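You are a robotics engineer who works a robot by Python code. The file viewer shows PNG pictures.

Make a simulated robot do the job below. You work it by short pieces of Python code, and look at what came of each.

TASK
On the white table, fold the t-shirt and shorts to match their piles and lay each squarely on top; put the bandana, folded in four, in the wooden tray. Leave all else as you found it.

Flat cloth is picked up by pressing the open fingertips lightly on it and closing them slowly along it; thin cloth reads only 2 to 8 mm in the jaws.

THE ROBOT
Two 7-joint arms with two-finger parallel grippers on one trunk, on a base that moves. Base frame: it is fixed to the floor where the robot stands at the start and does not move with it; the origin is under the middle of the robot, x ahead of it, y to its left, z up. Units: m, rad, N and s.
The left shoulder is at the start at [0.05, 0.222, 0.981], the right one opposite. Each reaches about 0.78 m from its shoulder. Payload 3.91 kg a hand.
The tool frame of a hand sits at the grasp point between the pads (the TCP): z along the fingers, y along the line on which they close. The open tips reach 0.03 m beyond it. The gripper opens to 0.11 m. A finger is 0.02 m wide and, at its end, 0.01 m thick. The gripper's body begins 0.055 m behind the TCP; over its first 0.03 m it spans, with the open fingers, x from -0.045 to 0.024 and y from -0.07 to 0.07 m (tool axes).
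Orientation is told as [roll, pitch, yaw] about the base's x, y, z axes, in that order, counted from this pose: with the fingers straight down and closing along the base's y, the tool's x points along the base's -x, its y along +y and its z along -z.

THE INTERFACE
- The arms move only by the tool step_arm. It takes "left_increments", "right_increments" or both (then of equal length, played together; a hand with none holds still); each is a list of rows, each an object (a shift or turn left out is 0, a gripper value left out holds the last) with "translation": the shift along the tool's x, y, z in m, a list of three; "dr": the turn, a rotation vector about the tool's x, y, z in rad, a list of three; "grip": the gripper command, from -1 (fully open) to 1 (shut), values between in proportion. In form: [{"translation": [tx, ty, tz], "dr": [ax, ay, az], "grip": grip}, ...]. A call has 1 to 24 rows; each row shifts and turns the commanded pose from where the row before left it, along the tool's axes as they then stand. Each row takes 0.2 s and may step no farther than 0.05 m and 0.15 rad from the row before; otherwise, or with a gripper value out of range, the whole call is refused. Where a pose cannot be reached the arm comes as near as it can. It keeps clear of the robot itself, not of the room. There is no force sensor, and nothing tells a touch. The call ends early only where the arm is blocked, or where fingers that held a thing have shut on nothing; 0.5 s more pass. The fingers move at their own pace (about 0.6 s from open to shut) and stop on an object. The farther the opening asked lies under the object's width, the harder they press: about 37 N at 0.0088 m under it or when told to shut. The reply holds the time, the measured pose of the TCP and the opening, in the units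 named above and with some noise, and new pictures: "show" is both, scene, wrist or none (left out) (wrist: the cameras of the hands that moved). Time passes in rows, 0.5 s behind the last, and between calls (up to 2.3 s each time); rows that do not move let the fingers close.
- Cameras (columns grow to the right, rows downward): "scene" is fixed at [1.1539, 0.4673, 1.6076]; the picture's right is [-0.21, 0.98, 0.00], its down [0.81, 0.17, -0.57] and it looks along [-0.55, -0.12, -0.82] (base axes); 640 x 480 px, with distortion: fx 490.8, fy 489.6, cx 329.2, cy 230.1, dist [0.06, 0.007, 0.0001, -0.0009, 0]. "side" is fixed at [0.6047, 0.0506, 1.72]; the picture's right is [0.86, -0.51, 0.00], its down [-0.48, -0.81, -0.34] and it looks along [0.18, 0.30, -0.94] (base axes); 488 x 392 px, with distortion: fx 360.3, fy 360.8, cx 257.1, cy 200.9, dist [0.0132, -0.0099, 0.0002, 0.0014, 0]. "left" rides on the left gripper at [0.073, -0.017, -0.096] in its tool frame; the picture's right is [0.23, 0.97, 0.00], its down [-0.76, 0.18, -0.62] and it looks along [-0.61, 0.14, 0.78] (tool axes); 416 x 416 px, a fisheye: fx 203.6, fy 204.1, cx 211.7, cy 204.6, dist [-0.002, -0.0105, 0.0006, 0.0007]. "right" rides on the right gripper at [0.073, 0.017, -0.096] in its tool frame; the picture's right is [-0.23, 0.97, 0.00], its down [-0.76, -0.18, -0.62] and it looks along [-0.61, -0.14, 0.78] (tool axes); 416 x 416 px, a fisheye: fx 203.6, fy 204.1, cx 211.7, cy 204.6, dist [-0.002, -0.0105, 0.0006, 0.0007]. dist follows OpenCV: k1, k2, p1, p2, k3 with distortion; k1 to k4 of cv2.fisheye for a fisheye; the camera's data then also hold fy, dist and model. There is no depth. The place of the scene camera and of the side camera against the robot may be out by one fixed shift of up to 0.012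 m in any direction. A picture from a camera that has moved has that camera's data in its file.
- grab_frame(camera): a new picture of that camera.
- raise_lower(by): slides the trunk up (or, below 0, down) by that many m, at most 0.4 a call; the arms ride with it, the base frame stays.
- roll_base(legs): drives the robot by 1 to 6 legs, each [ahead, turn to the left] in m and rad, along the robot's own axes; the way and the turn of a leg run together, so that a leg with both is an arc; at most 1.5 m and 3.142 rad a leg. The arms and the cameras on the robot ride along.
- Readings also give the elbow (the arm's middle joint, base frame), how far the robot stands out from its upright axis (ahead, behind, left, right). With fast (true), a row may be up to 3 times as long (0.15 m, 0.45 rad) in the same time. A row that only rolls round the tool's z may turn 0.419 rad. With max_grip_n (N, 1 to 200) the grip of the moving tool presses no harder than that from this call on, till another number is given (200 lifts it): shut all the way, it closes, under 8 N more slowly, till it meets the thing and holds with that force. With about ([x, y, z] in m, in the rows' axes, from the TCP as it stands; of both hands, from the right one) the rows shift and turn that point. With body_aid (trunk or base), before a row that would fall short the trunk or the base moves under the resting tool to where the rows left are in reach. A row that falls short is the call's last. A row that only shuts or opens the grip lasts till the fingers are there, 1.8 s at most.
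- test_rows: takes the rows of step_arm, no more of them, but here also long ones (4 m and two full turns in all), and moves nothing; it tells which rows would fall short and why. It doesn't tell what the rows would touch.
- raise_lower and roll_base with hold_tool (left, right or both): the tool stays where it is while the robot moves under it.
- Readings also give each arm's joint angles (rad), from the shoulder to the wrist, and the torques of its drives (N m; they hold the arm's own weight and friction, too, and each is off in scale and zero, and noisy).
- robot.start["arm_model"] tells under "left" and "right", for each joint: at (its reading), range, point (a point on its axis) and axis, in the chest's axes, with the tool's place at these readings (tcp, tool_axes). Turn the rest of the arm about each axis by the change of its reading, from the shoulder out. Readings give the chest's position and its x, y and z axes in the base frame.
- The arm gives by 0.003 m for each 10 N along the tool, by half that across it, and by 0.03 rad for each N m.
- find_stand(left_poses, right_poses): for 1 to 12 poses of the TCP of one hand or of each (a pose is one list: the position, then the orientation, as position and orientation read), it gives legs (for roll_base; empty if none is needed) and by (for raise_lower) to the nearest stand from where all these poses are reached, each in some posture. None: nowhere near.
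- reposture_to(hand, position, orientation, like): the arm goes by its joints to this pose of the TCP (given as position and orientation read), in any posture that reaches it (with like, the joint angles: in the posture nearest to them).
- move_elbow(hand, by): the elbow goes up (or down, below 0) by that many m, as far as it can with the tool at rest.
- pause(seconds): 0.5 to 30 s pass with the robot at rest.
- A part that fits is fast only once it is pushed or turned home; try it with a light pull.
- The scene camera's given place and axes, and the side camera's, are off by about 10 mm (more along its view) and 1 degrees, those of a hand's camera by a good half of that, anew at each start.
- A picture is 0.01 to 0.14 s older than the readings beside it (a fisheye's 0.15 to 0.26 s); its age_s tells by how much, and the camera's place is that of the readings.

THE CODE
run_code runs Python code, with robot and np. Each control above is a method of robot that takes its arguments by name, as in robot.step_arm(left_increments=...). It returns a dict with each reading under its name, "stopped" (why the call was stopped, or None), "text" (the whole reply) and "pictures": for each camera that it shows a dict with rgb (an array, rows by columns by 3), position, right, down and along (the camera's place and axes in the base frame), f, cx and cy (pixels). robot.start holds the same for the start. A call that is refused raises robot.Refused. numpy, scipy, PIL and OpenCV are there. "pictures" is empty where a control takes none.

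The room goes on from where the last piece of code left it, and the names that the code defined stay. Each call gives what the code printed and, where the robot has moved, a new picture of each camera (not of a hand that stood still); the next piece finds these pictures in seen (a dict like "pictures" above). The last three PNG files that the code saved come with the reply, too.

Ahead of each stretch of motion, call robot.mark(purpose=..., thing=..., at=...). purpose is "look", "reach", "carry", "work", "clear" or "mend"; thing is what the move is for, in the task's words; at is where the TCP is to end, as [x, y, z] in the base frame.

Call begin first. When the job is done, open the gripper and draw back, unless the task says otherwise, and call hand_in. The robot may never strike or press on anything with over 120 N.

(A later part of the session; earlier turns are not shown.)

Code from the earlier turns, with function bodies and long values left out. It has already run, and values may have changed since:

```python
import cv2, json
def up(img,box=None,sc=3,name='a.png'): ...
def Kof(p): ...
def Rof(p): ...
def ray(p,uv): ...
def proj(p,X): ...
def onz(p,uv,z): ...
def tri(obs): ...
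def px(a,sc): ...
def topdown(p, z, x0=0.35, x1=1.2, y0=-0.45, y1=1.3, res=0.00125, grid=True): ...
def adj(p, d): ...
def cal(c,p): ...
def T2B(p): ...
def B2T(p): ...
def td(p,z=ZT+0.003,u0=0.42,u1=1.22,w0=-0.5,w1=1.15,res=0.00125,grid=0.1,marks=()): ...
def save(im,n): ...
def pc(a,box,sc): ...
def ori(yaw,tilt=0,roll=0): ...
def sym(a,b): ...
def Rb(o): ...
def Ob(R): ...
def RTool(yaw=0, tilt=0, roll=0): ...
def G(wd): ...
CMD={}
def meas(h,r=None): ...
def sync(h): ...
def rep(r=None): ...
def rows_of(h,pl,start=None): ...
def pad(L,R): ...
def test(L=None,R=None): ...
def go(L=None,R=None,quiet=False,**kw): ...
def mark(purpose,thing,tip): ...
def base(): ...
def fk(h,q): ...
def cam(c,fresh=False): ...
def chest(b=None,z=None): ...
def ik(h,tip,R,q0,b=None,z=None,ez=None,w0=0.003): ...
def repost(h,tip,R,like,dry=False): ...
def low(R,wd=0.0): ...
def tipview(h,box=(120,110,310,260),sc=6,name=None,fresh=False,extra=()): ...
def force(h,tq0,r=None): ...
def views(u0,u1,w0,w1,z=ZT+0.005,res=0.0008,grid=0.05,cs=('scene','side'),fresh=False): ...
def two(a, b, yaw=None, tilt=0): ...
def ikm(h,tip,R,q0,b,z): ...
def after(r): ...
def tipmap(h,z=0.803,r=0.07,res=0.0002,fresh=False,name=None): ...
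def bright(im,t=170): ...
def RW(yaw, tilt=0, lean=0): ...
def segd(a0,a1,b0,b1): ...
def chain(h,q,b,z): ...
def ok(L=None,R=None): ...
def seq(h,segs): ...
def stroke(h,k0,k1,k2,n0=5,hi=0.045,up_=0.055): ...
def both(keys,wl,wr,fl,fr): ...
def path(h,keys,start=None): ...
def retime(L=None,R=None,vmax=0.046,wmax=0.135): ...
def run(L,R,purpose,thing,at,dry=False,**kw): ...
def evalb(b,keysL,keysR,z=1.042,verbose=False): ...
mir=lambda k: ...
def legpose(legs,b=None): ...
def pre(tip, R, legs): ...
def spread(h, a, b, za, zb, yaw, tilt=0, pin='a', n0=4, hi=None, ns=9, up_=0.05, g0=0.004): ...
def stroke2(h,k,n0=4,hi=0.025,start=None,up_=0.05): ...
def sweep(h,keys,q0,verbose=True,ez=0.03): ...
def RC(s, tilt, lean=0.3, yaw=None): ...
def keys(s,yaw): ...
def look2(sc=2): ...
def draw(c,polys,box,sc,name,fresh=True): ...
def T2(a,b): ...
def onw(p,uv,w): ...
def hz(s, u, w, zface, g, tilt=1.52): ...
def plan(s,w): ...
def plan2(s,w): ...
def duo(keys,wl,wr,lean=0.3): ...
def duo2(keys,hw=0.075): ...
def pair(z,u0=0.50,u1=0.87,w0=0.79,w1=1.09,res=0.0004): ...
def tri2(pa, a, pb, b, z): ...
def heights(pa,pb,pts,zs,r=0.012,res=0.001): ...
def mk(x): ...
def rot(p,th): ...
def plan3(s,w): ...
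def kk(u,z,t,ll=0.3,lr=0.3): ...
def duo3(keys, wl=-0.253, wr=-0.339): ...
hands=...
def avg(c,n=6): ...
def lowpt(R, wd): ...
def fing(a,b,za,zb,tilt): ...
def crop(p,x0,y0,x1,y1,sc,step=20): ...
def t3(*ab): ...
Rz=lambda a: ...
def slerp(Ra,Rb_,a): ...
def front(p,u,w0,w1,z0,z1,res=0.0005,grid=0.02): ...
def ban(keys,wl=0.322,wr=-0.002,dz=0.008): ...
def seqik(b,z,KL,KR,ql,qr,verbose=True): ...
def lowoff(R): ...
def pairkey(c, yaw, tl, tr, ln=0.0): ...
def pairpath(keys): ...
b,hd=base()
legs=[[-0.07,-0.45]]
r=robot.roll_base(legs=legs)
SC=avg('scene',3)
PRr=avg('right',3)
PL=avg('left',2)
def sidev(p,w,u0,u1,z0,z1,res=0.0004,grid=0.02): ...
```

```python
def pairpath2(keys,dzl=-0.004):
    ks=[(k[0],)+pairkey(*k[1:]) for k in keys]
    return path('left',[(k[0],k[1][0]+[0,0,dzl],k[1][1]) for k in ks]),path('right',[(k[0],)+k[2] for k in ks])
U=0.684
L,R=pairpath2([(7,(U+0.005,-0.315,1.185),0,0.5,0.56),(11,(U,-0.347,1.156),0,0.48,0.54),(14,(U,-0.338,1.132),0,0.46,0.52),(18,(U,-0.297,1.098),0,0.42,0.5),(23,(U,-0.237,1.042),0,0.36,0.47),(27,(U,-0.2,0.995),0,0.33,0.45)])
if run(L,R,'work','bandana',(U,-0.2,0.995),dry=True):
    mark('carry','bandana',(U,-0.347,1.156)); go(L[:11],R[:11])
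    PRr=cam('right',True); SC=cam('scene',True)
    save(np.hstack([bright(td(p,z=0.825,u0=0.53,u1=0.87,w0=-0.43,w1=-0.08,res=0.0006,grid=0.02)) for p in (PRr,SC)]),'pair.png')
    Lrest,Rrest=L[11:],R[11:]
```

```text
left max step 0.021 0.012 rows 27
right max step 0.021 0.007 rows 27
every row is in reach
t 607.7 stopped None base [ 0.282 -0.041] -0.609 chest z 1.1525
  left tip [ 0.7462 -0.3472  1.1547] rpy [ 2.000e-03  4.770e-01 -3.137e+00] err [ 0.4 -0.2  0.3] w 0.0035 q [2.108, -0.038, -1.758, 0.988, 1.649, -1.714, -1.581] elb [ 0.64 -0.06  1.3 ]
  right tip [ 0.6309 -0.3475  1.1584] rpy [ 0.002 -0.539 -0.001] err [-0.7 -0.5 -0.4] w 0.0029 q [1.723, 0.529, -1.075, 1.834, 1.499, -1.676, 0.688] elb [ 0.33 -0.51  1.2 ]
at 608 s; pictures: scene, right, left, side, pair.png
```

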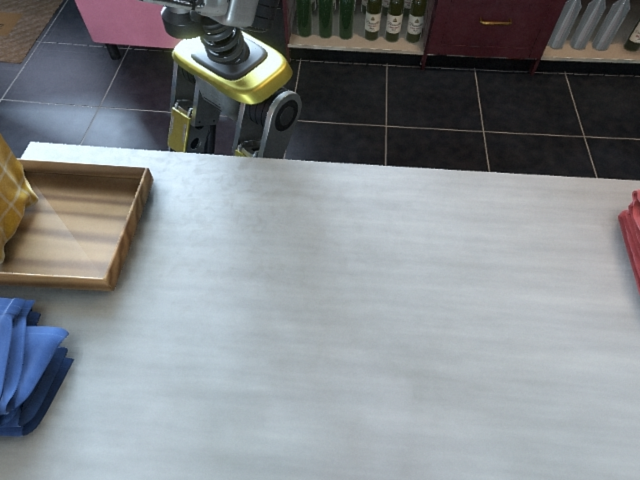

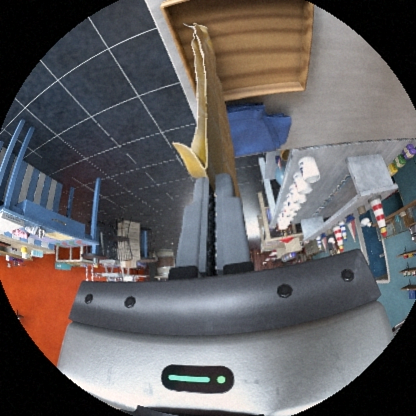

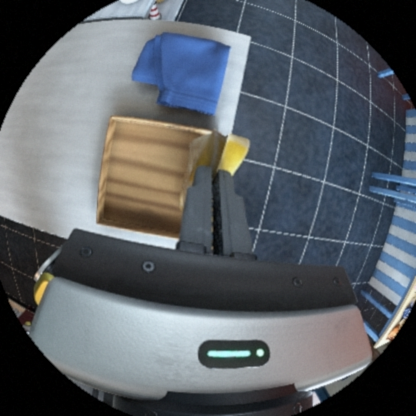

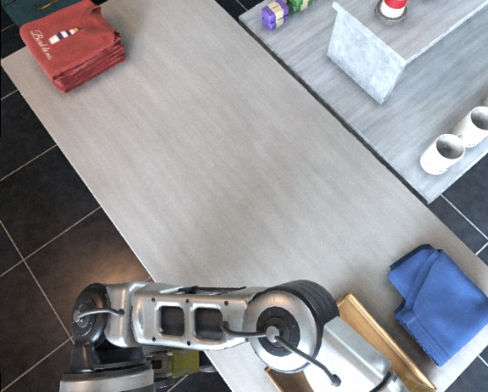

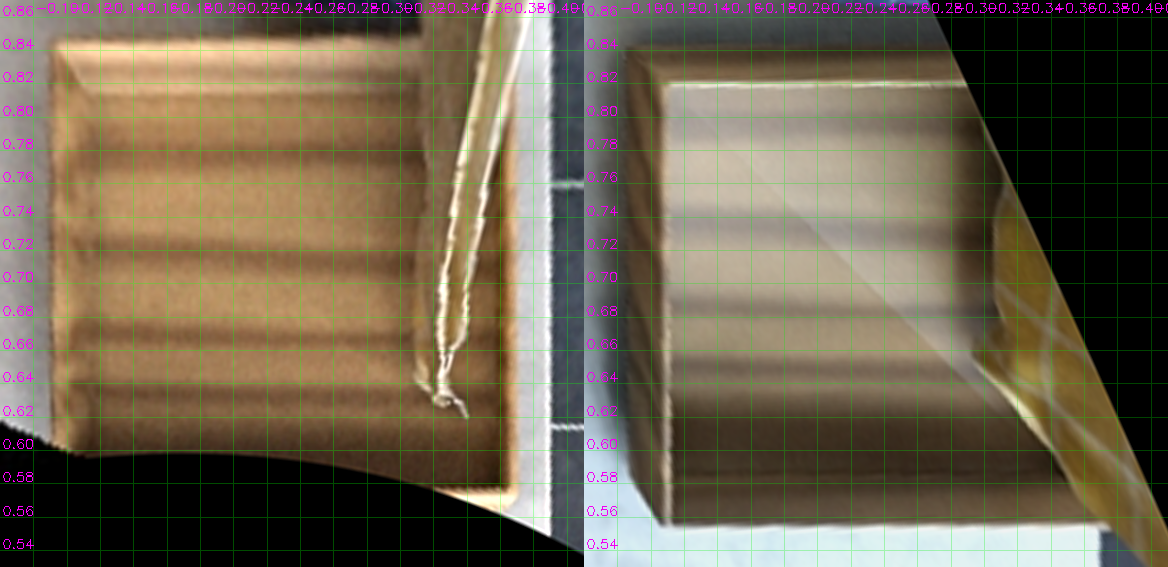

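```python
if run(Lrest,Rrest,'work','bandana',(U,-0.2,0.995)):
    PRr=cam('right',True); SC=cam('scene',True); PL=cam('left',True)
    save(np.hstack([bright(td(p,z=0.812,u0=0.53,u1=0.87,w0=-0.43,w1=-0.08,res=0.0006,grid=0.02)) for p in (PL,PRr,SC)]),'pair.png')
    hands(2)
```

```text
left max step 0.017 0.012 rows 16
right max step 0.017 0.007 rows 16
every row is in reach
t 612.9 stopped None base [ 0.282 -0.041] -0.609 chest z 1.1527
  left tip [ 0.7467 -0.2005  0.9928] rpy [ 0.     0.33  -3.141] err [ 0.5 -0.5  0.1] w 0.0035 q [1.953, 0.538, -1.874, 1.843, 1.545, -1.489, -1.255] elb [0.73 0.08 1.25]
  right tip [ 0.6328 -0.2012  0.9972] rpy [-0.003 -0.455 -0.002] err [ 1.  -1.2 -0.2] w 0.0029 q [1.524, 0.202, -1.384, 2.014, 1.183, -1.578, 1.159] elb [ 0.41 -0.46  1.14]
at 613 s; pictures: scene, right, left, side, pair.png, hands.png
```

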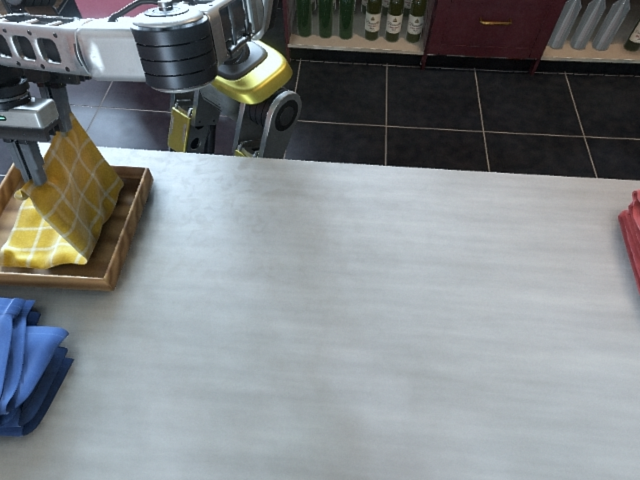

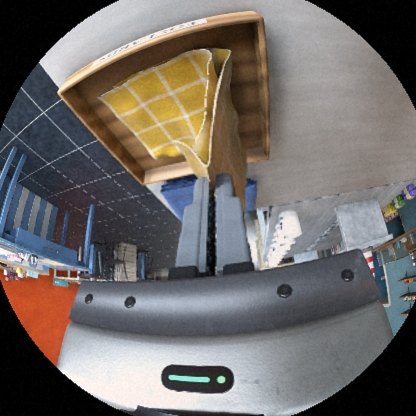

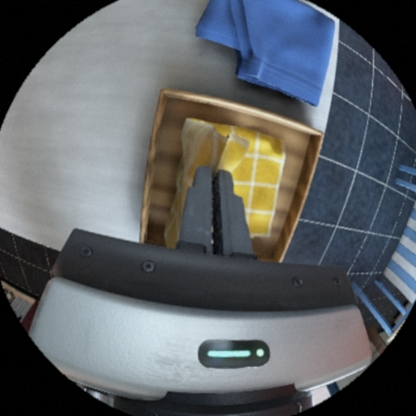

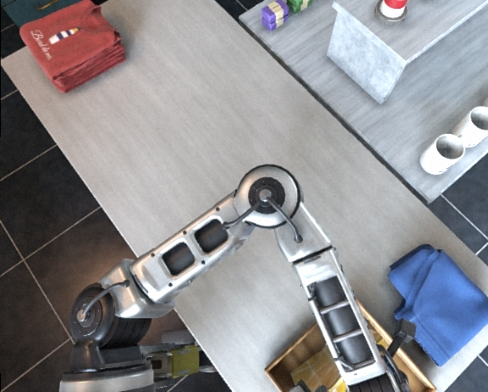

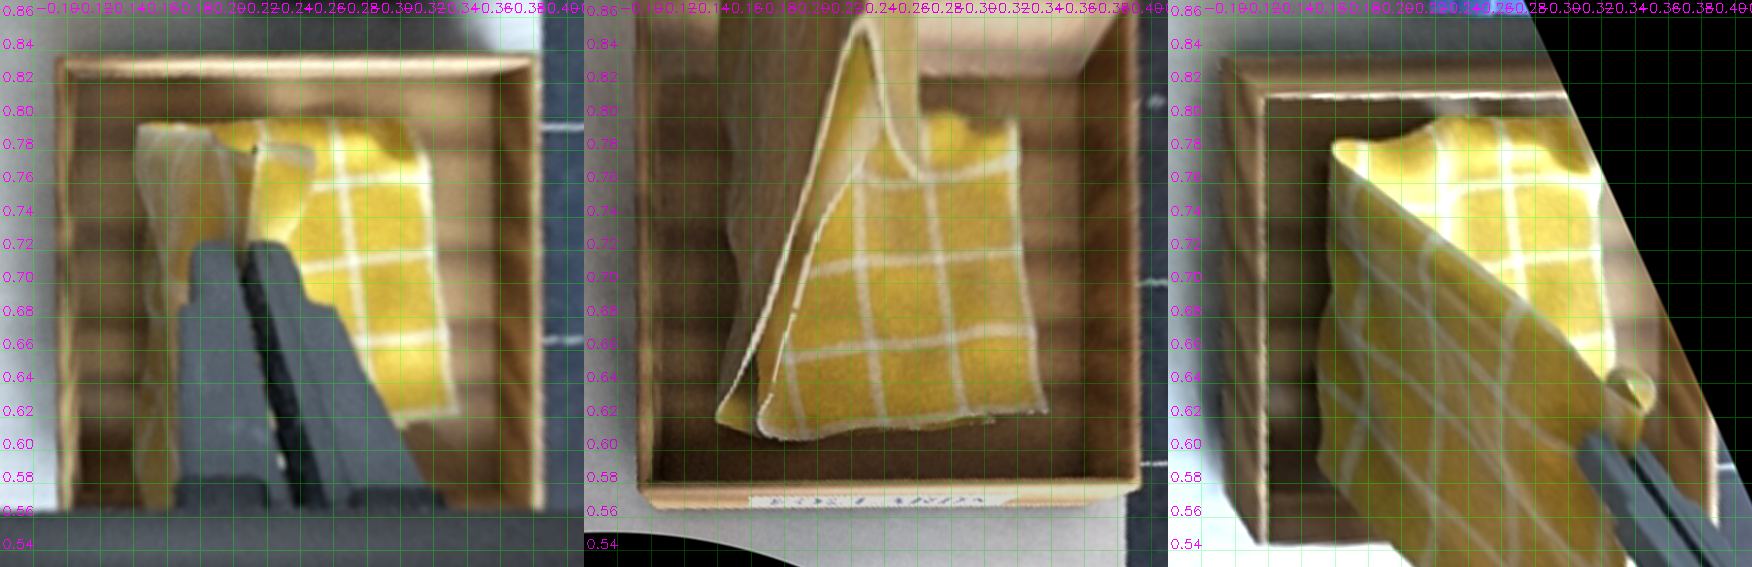

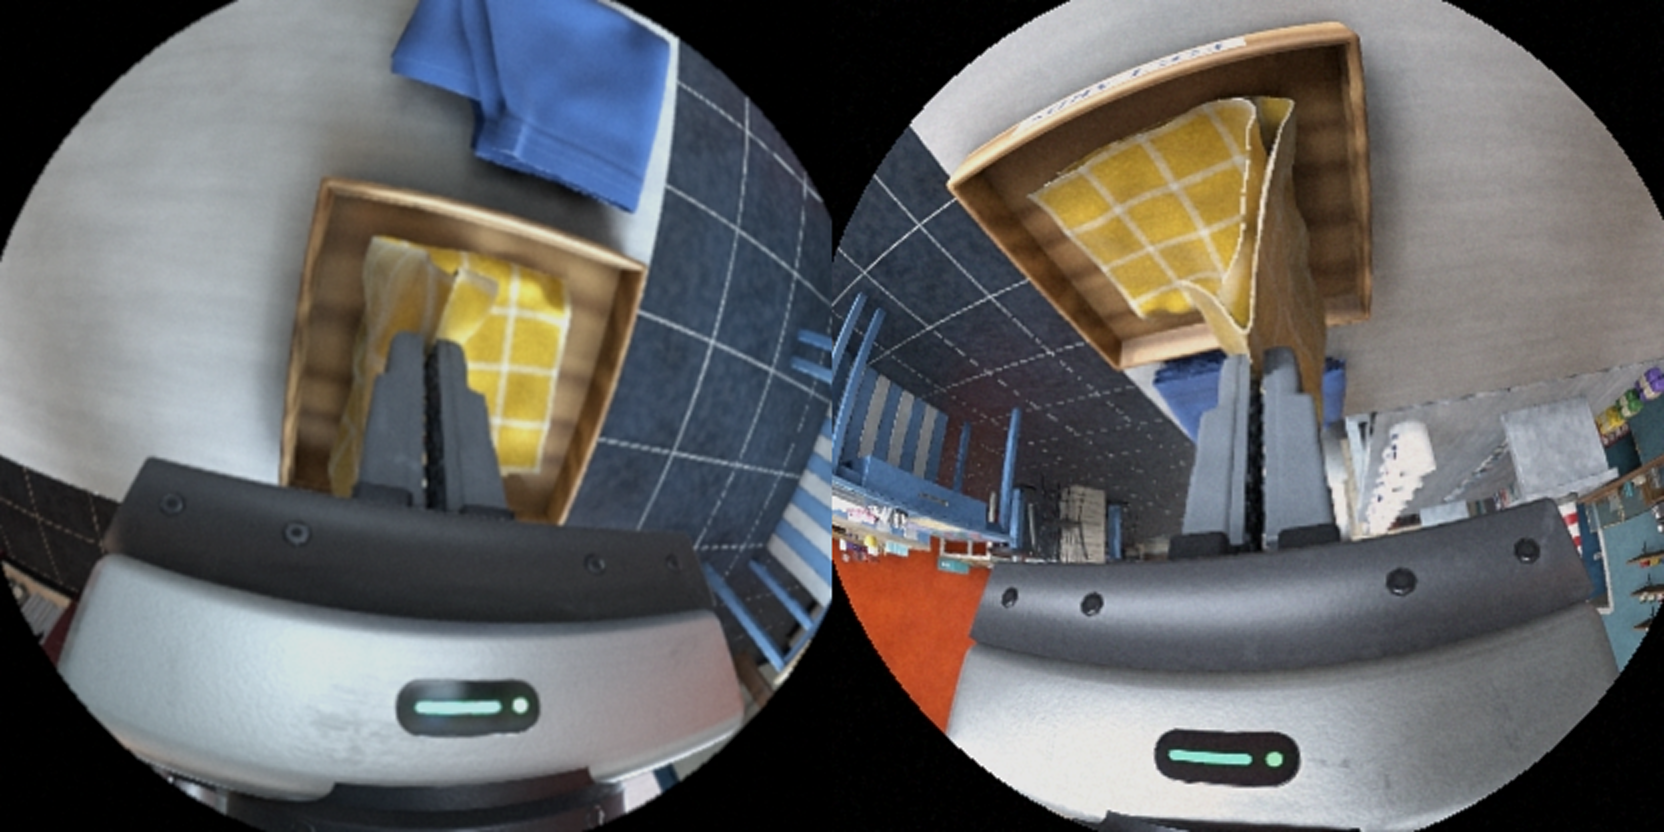

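```python
L,R=pairpath2([(3,(0.687,-0.186,0.968),0.05,0.32,0.45),(6,(0.69,-0.196,0.94),0.09,0.31,0.45),(10,(0.695,-0.24,0.897),0.105,0.3,0.45),(14,(0.70,-0.28,0.852),0.105,0.3,0.45),(17,(0.701,-0.297,0.83),0.105,0.3,0.45)],dzl=0)
if run(L,R,'work','bandana',(0.701,-0.297,0.83),dry=True):
    run(L,R,'work','bandana',(0.701,-0.297,0.83))
    PRr=cam('right',True); SC=cam('scene',True); PL=cam('left',True)
    save(np.hstack([bright(td(p,z=0.812,u0=0.53,u1=0.87,w0=-0.43,w1=-0.08,res=0.0006,grid=0.02)) for p in (PL,PRr,SC)]),'pair.png')
    hands(2)
```

```text
left max step 0.017 0.017 rows 17
right max step 0.017 0.017 rows 17
every row is in reach
left max step 0.017 0.017 rows 17
right max step 0.017 0.017 rows 17
every row is in reach
t 617.2 stopped None base [ 0.282 -0.041] -0.609 chest z 1.1529
  left tip [ 0.763  -0.2915  0.8315] rpy [ 0.     0.304 -3.043] err [ 0.2 -1.  -0.1] w 0.0035 q [1.587, 0.182, -1.986, 1.306, 1.391, -1.265, -1.227] elb [ 0.71 -0.03  1.15]
  right tip [ 0.6499 -0.3033  0.8324] rpy [-0.005 -0.452  0.102] err [ 0.7 -0.9  0.1] w 0.0029 q [1.25, 0.482, -1.614, 1.855, 0.929, -1.131, 0.768] elb [ 0.34 -0.5   1.07]
at 617 s; pictures: scene, right, left, side, pair.png, hands.png
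```

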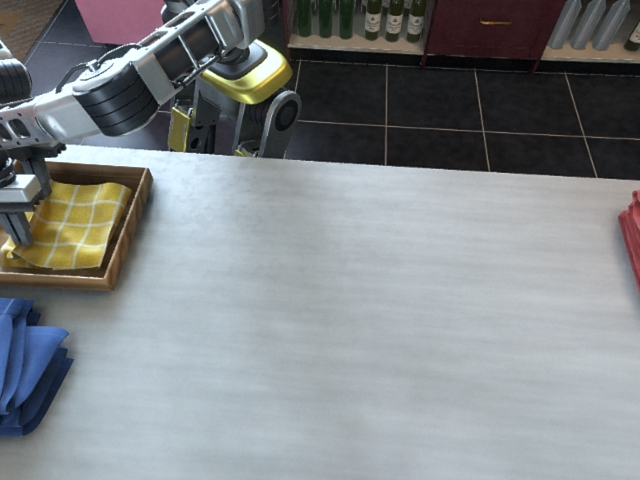

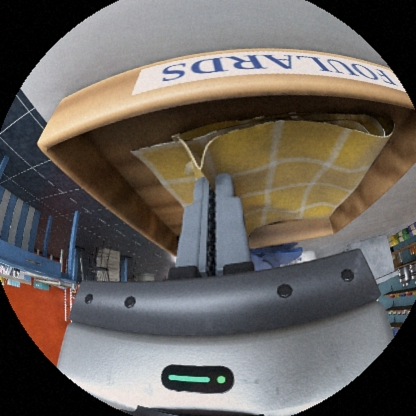

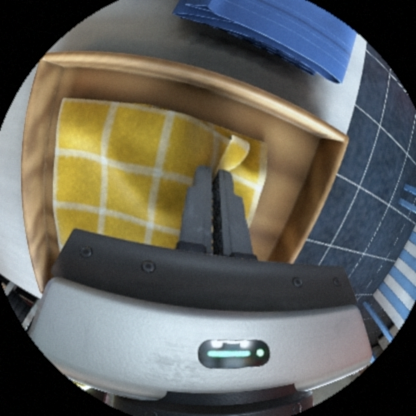

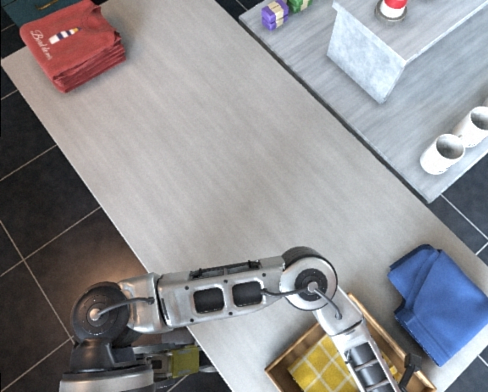

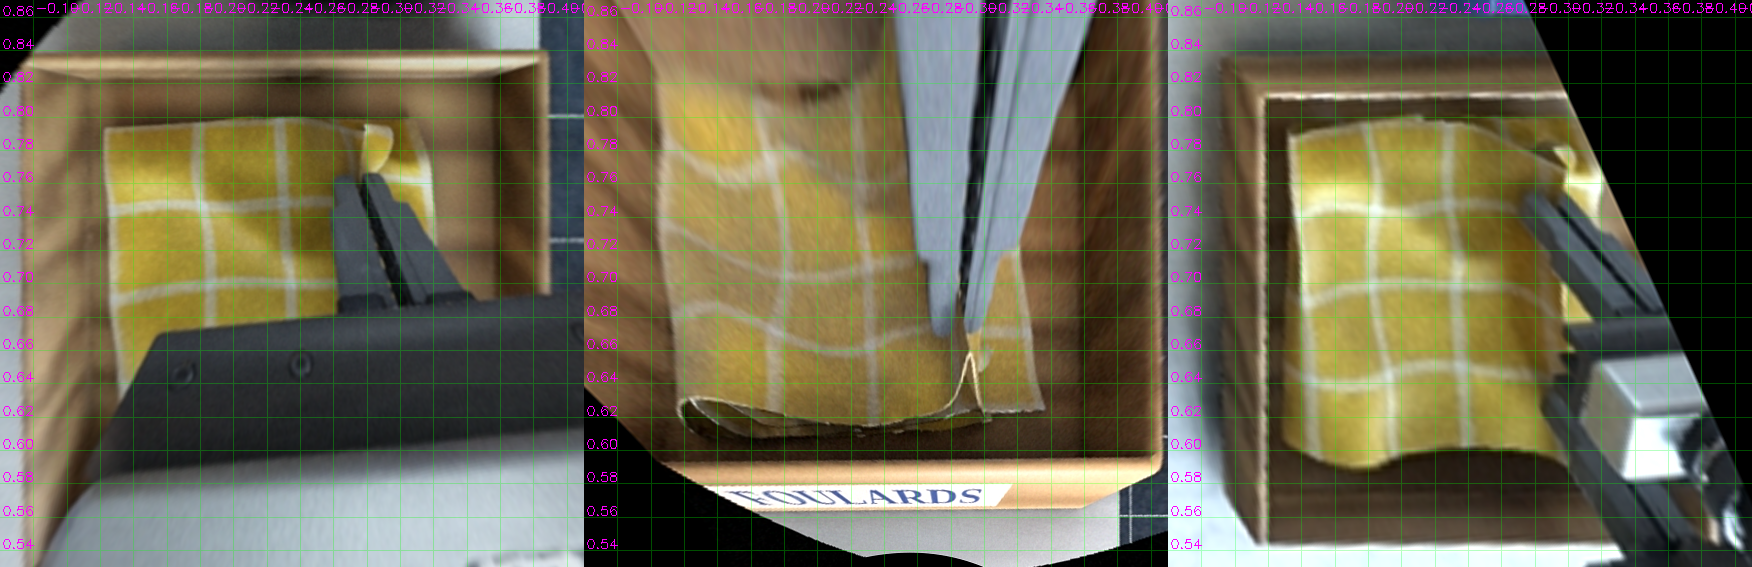

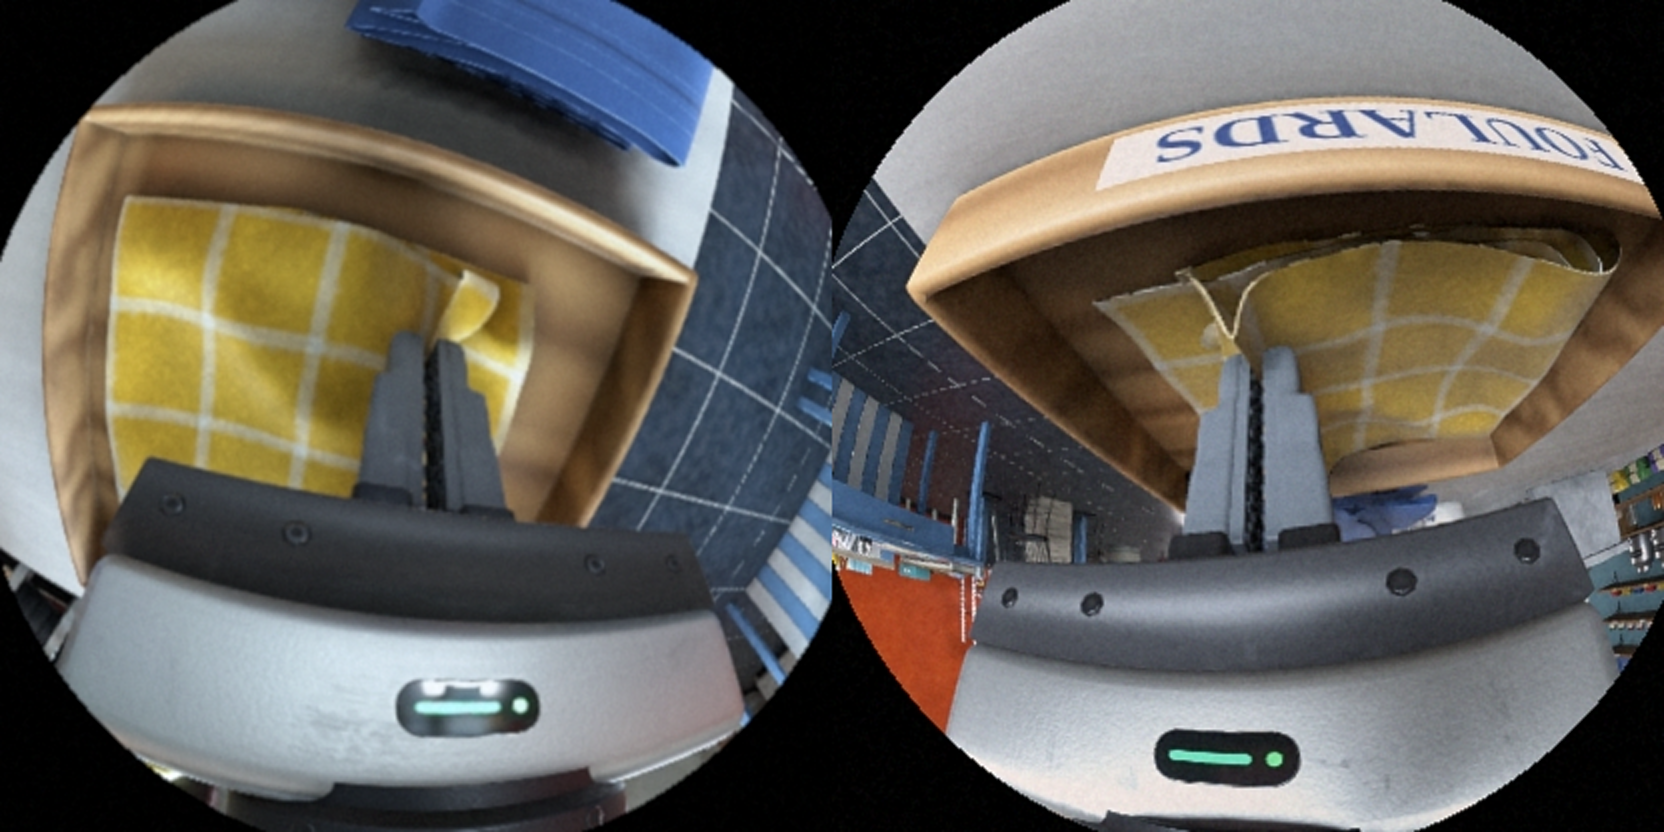

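```python
L,R=pairpath2([(5,(0.7005,-0.293,0.8125),0.105,0.3,0.45)],dzl=0)
run(L,R,'work','bandana',(0.701,-0.293,0.8125))
save(np.hstack([crop(cam('left',True),130,90,300,240,5),crop(cam('right',True),110,90,280,240,5)]),'z1.png')
print([ (CMD[h][0]+lowoff(CMD[h][1])).round(4) for h in('left','right')])
```

```text
left max step 0.004 0.0 rows 5
right max step 0.004 0.0 rows 5
every row is in reach
t 618.6 stopped None base [ 0.282 -0.041] -0.609 chest z 1.153
  left tip [ 0.7624 -0.2877  0.8149] rpy [ 2.000e-03  3.040e-01 -3.041e+00] err [ 0.1 -1.2  0.8] w 0.0036 q [1.555, 0.185, -1.998, 1.304, 1.363, -1.241, -1.213] elb [ 0.71 -0.03  1.14]
  right tip [ 0.6496 -0.2998  0.8155] rpy [-0.005 -0.452  0.102] err [ 0.9 -1.4  0.7] w 0.0029 q [1.215, 0.468, -1.63, 1.833, 0.887, -1.11, 0.778] elb [ 0.34 -0.5   1.06]
[array([ 0.7538, -0.2874,  0.8114]), array([ 0.6406, -0.2993,  0.8109])]
at 619 s; pictures: scene, right, left, side, z1.png
```

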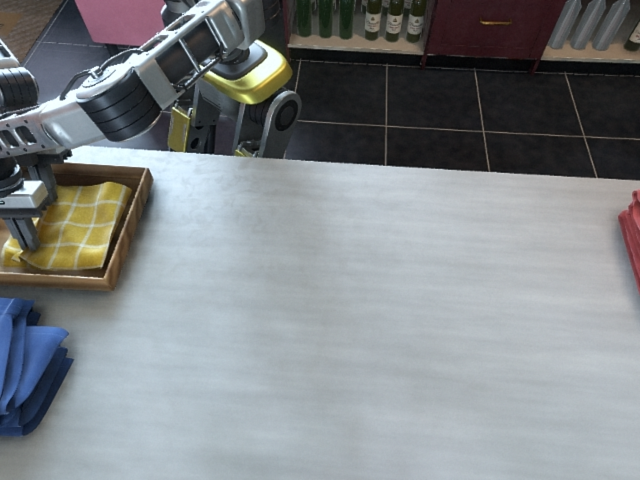

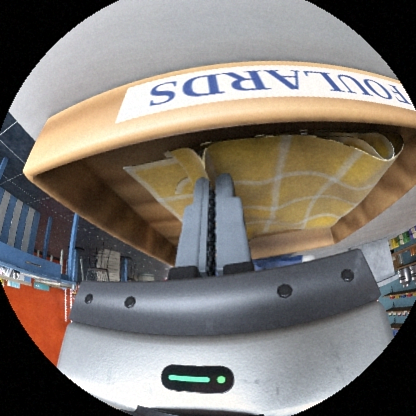

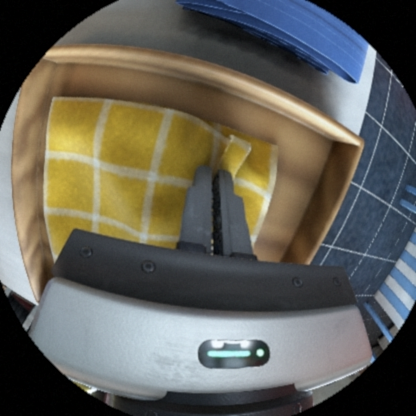

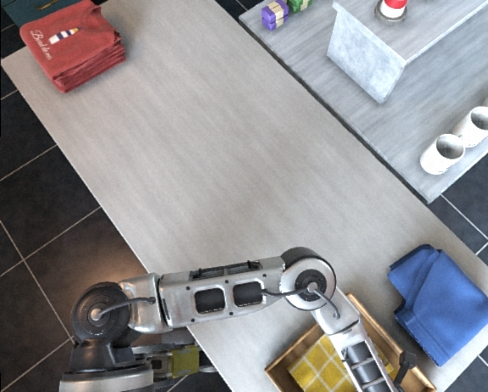

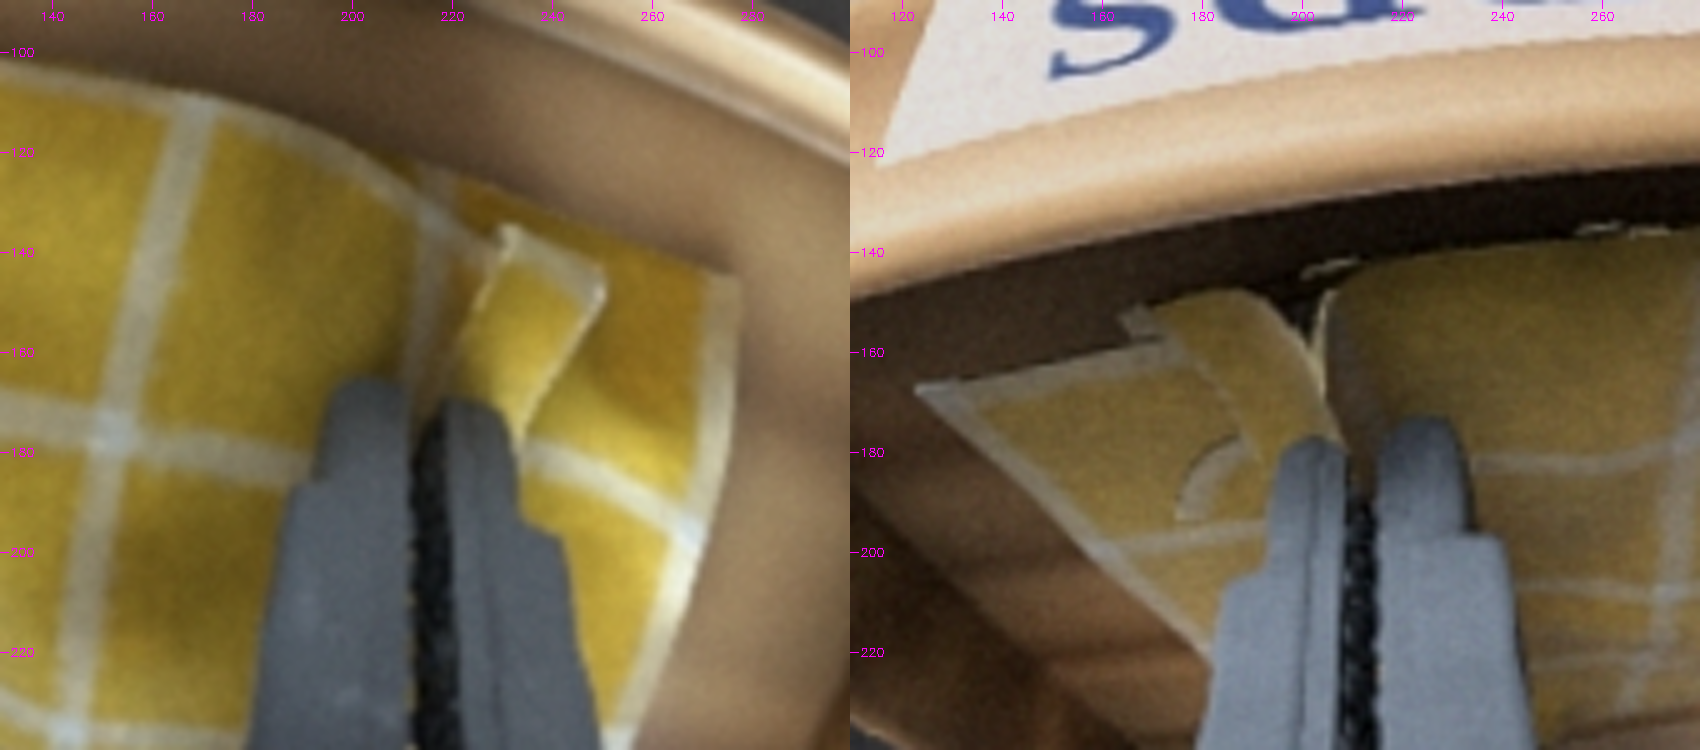

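```python
d=np.array([0.105,-0.994,0]); dz=np.array([0,0,-0.002])
pl=CMD['left'][0]; pr=CMD['right'][0]
L=seq('left',[[(2,pl+dz)],[(7,pl+dz+d*0.0185,None,0.04)]]); R=seq('right',[[(2,pr+dz)],[(7,pr+dz+d*0.0185,None,0.04)]])
run(L,R,'work','bandana',(0.703,-0.311,0.81))
save(np.hstack([crop(cam('left',True),130,90,300,240,5),crop(cam('right',True),110,90,280,240,5)]),'z1.png')
```

```text
left max step 0.003 0.0 rows 9
right max step 0.003 0.0 rows 9
every row is in reach
t 621.1 stopped None base [ 0.282 -0.041] -0.609 chest z 1.1529
  left tip [ 0.7643 -0.3054  0.8123] rpy [ 2.000e-03  2.970e-01 -3.039e+00] err [ 0.1 -0.5  0.2] w 0.04 q [1.529, 0.126, -1.979, 1.192, 1.381, -1.244, -1.265] elb [ 0.71 -0.04  1.13]
  right tip [ 0.6512 -0.317   0.8146] rpy [-0.005 -0.455  0.106] err [ 0.6 -0.1  1.7] w 0.0402 q [1.216, 0.503, -1.623, 1.812, 0.915, -1.077, 0.719] elb [ 0.33 -0.5   1.06]
at 621 s; pictures: scene, right, left, side, z1.png
```

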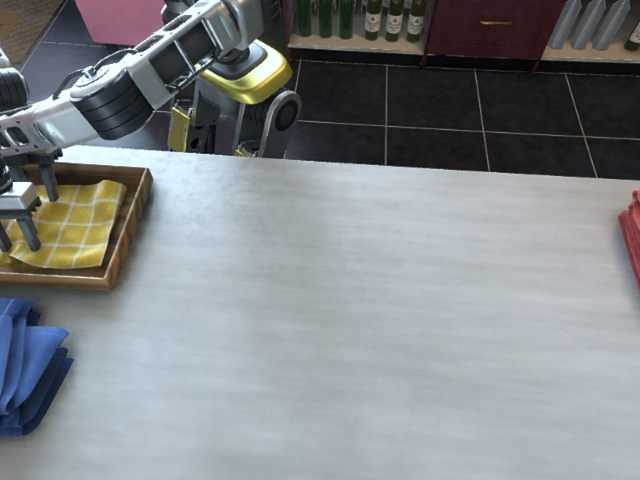

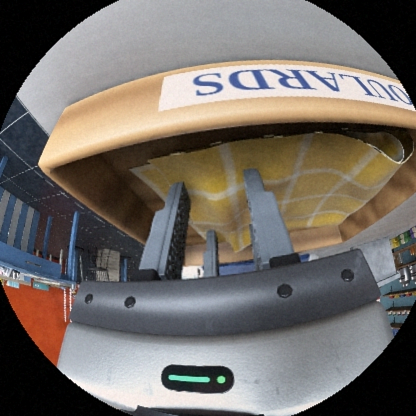

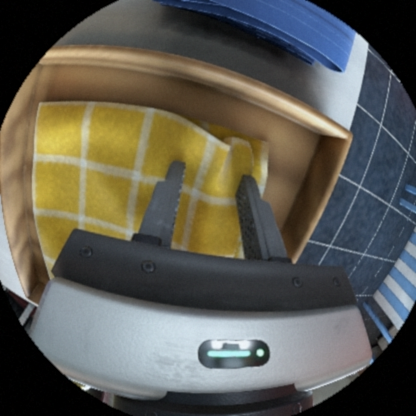

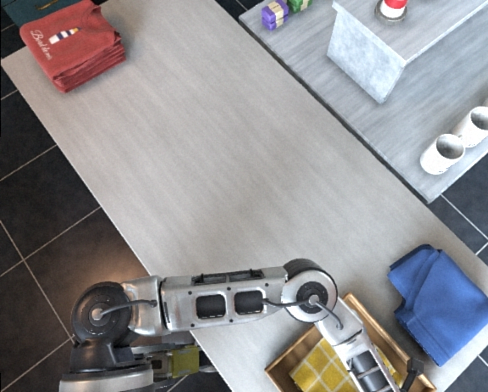

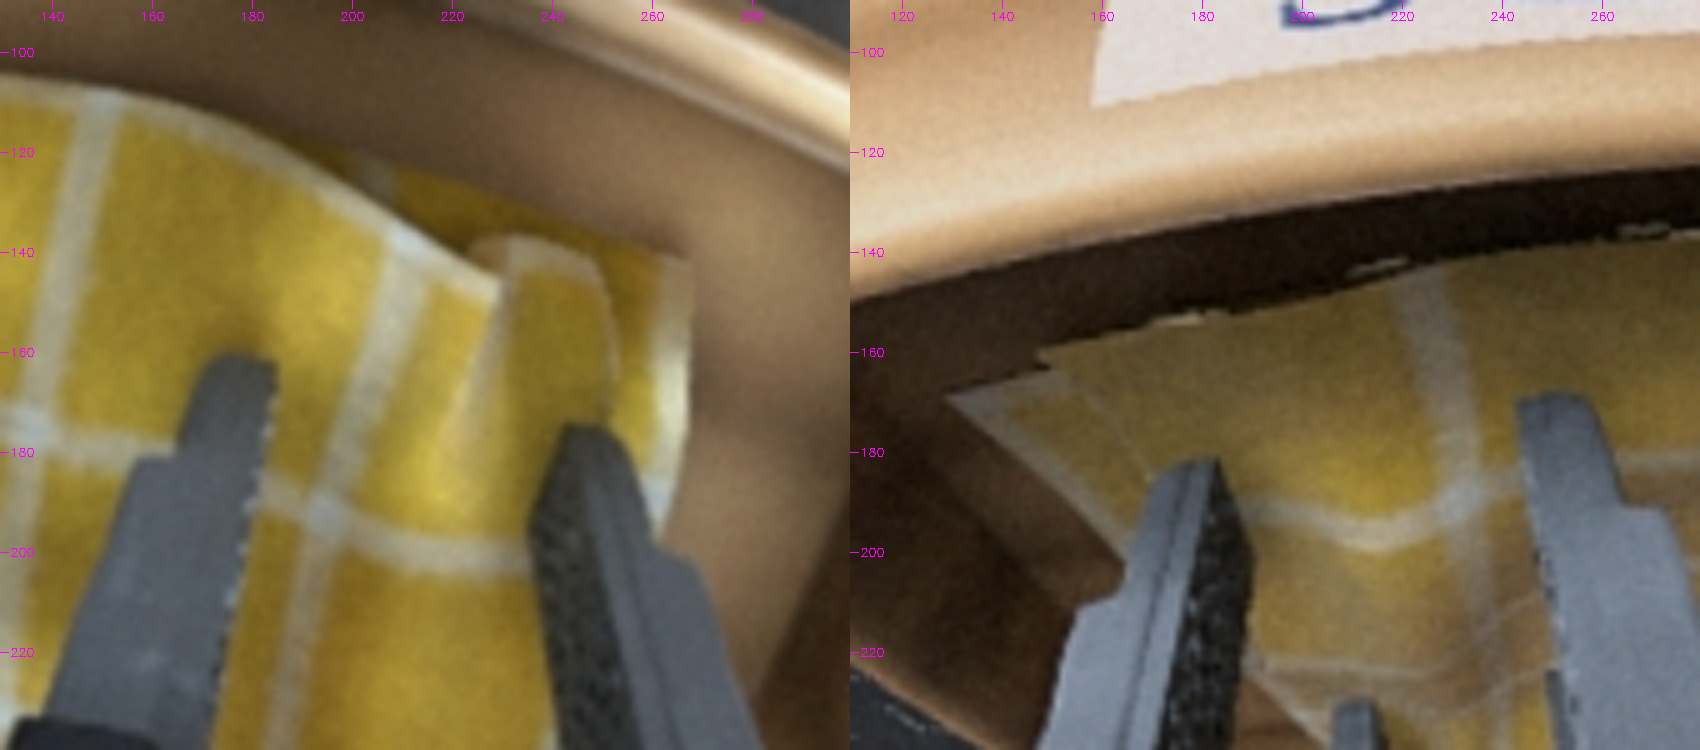

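```python
pl=CMD['left'][0]; pr=CMD['right'][0]; dz=np.array([0,0,-0.0025])
L=seq('left',[[(2,pl+dz)],[(3,pl+dz+d*0.0055,None,0.051)],[(1,None)]])
run(L,None,'work','bandana',L[-1][0])
pl=CMD['left'][0]
L=path('left',[(3,pl+[0,0,0.04]),(9,pl+[0.0,0.045,0.14],Rz(0.105)@RW(-np.pi,0.25),0.06)]); R=path('right',[(3,pr+[0,0,0.04]),(9,pr+[-0.01,0.02,0.14],Rz(0.105)@RW(0,0.35),0.06)])
run(L,R,'clear','bandana',L[-1][0])
PRr=avg('right',2); SC=avg('scene',2); PL=avg('left',2)
save(np.hstack([bright(td(p,z=0.812,u0=0.53,u1=0.87,w0=-0.43,w1=-0.08,res=0.0006,grid=0.02)) for p in (PL,PRr,SC)]),'pair.png')
hands(2)
```

```text
left max step 0.002 0.0 rows 6
every row is in reach
t 622.3 stopped None base [ 0.282 -0.041] -0.609 chest z 1.1529
  left tip [ 0.765  -0.3103  0.812 ] rpy [ 3.000e-03  3.020e-01 -3.038e+00] err [0.2 0.  2.4] w 0.0507 q [1.522, 0.108, -1.976, 1.162, 1.381, -1.246, -1.274] elb [ 0.7  -0.05  1.13]
  right tip [ 0.6511 -0.3171  0.8145] rpy [-0.005 -0.455  0.106] err [ 0.5 -0.2  1.6] w 0.0402 q [1.216, 0.503, -1.623, 1.812, 0.913, -1.077, 0.719] elb [ 0.33 -0.5   1.06]
left max step 0.021 0.008 rows 9
right max step 0.019 0.017 rows 9
every row is in reach
t 625.1 stopped None base [ 0.282 -0.041] -0.609 chest z 1.1532
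  left tip [ 0.7653 -0.2659  0.9495] rpy [ 0.005  0.253 -3.041] err [ 0.4 -0.6 -0.1] w 0.0598 q [1.803, 0.332, -1.871, 1.475, 1.566, -1.433, -1.3] elb [0.73 0.01 1.21]
  right tip [ 0.6413 -0.2976  0.9528] rpy [-0.    -0.349  0.102] err [ 0.7 -0.7 -0. ] w 0.0603 q [1.487, 0.449, -1.456, 1.895, 1.292, -1.408, 0.733] elb [ 0.36 -0.5   1.13]
at 625 s; pictures: scene, right, left, side, pair.png, hands.png
```

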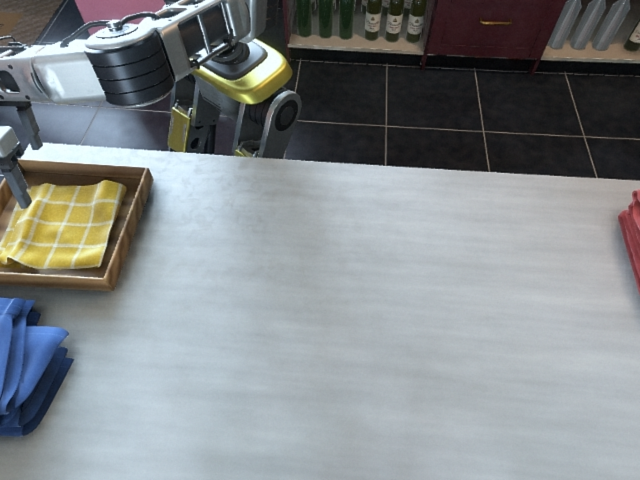

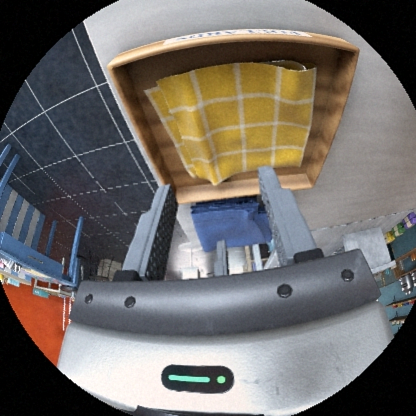

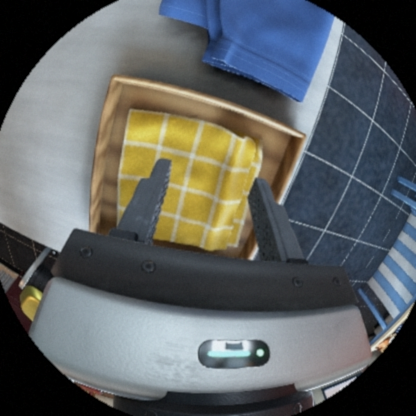

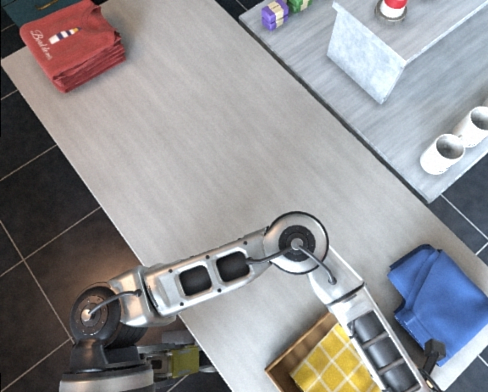

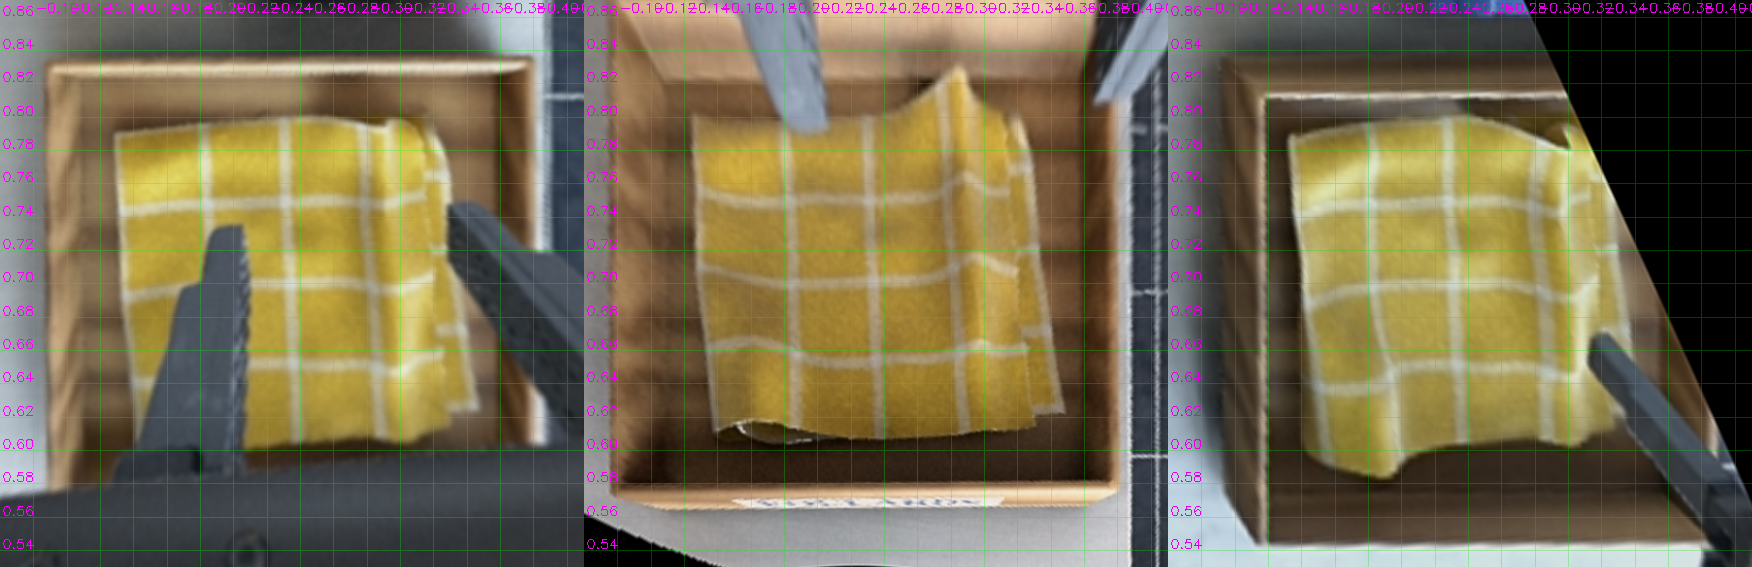

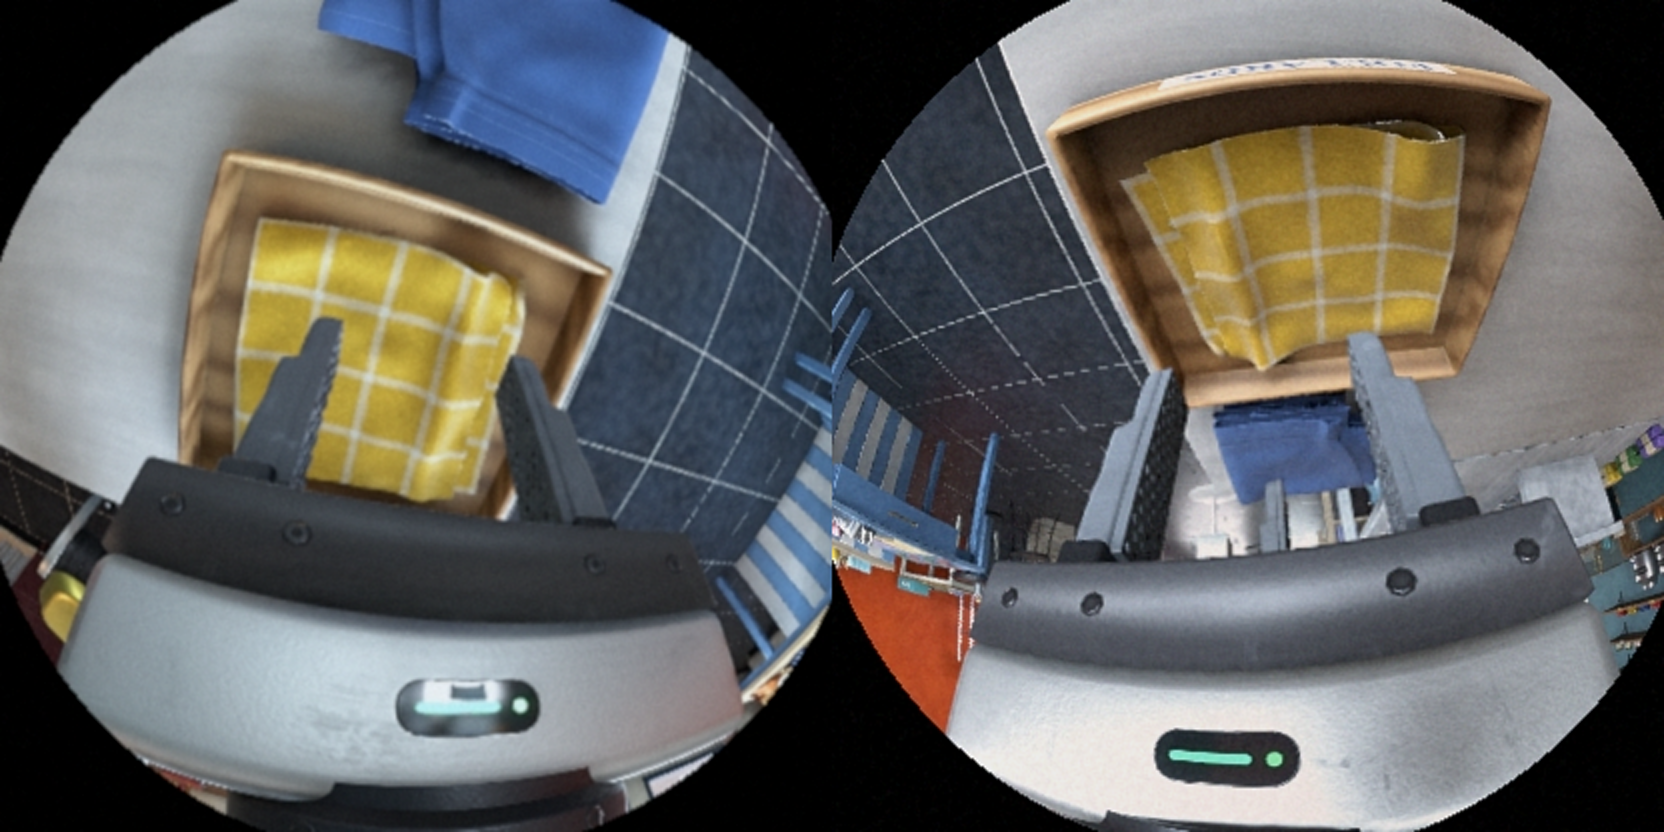

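```python
L=path('left',[(12,(0.72,0.06,1.08),Rz(0.3)@RW(-np.pi,0.4),0.11)]); R=path('right',[(12,(0.52,-0.38,1.08),Rz(0.0)@RW(0,0.4),0.11)])
if run(L,R,'clear','bandana',L[-1][0],dry=True):
    run(L,R,'clear','bandana',L[-1][0])
    S=avg('side',4); SC=avg('scene',4)
    save(np.hstack([crop(S,10,0,150,110,6),crop(S,348,235,488,345,6)]),'z1.png')
    save(np.hstack([bright(td(S,z=0.885,u0=0.52,u1=0.88,w0=0.78,w1=1.1,res=0.0006,grid=0.04)),bright(td(S,z=0.84,u0=0.80,u1=1.16,w0=-0.42,w1=-0.1,res=0.0006,grid=0.04)),bright(td(SC,z=0.812,u0=0.52,u1=0.88,w0=-0.42,w1=-0.1,res=0.0006,grid=0.04))]),'z2.png')
```

```text
left max step 0.029 0.02 rows 12
right max step 0.016 0.01 rows 12
every row is in reach
left max step 0.029 0.02 rows 12
right max step 0.016 0.01 rows 12
every row is in reach
t 628.0 stopped None base [ 0.282 -0.041] -0.609 chest z 1.1526
  left tip [0.7211 0.0595 1.0793] rpy [-0.003  0.395 -2.844] err [ 1.1 -0.5 -0.7] w 0.1098 q [2.32, 1.368, -1.751, 2.431, 1.714, -1.969, -1.237] elb [0.67 0.31 1.2 ]
  right tip [ 0.5201 -0.3794  1.0797] rpy [ 0.003 -0.403 -0.002] err [ 0.1  0.6 -0.3] w 0.11 q [1.688, 0.927, -1.192, 2.21, 1.656, -1.593, 0.698] elb [ 0.22 -0.55  1.18]
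at 628 s; pictures: scene, right, left, side, z1.png, z2.png
```

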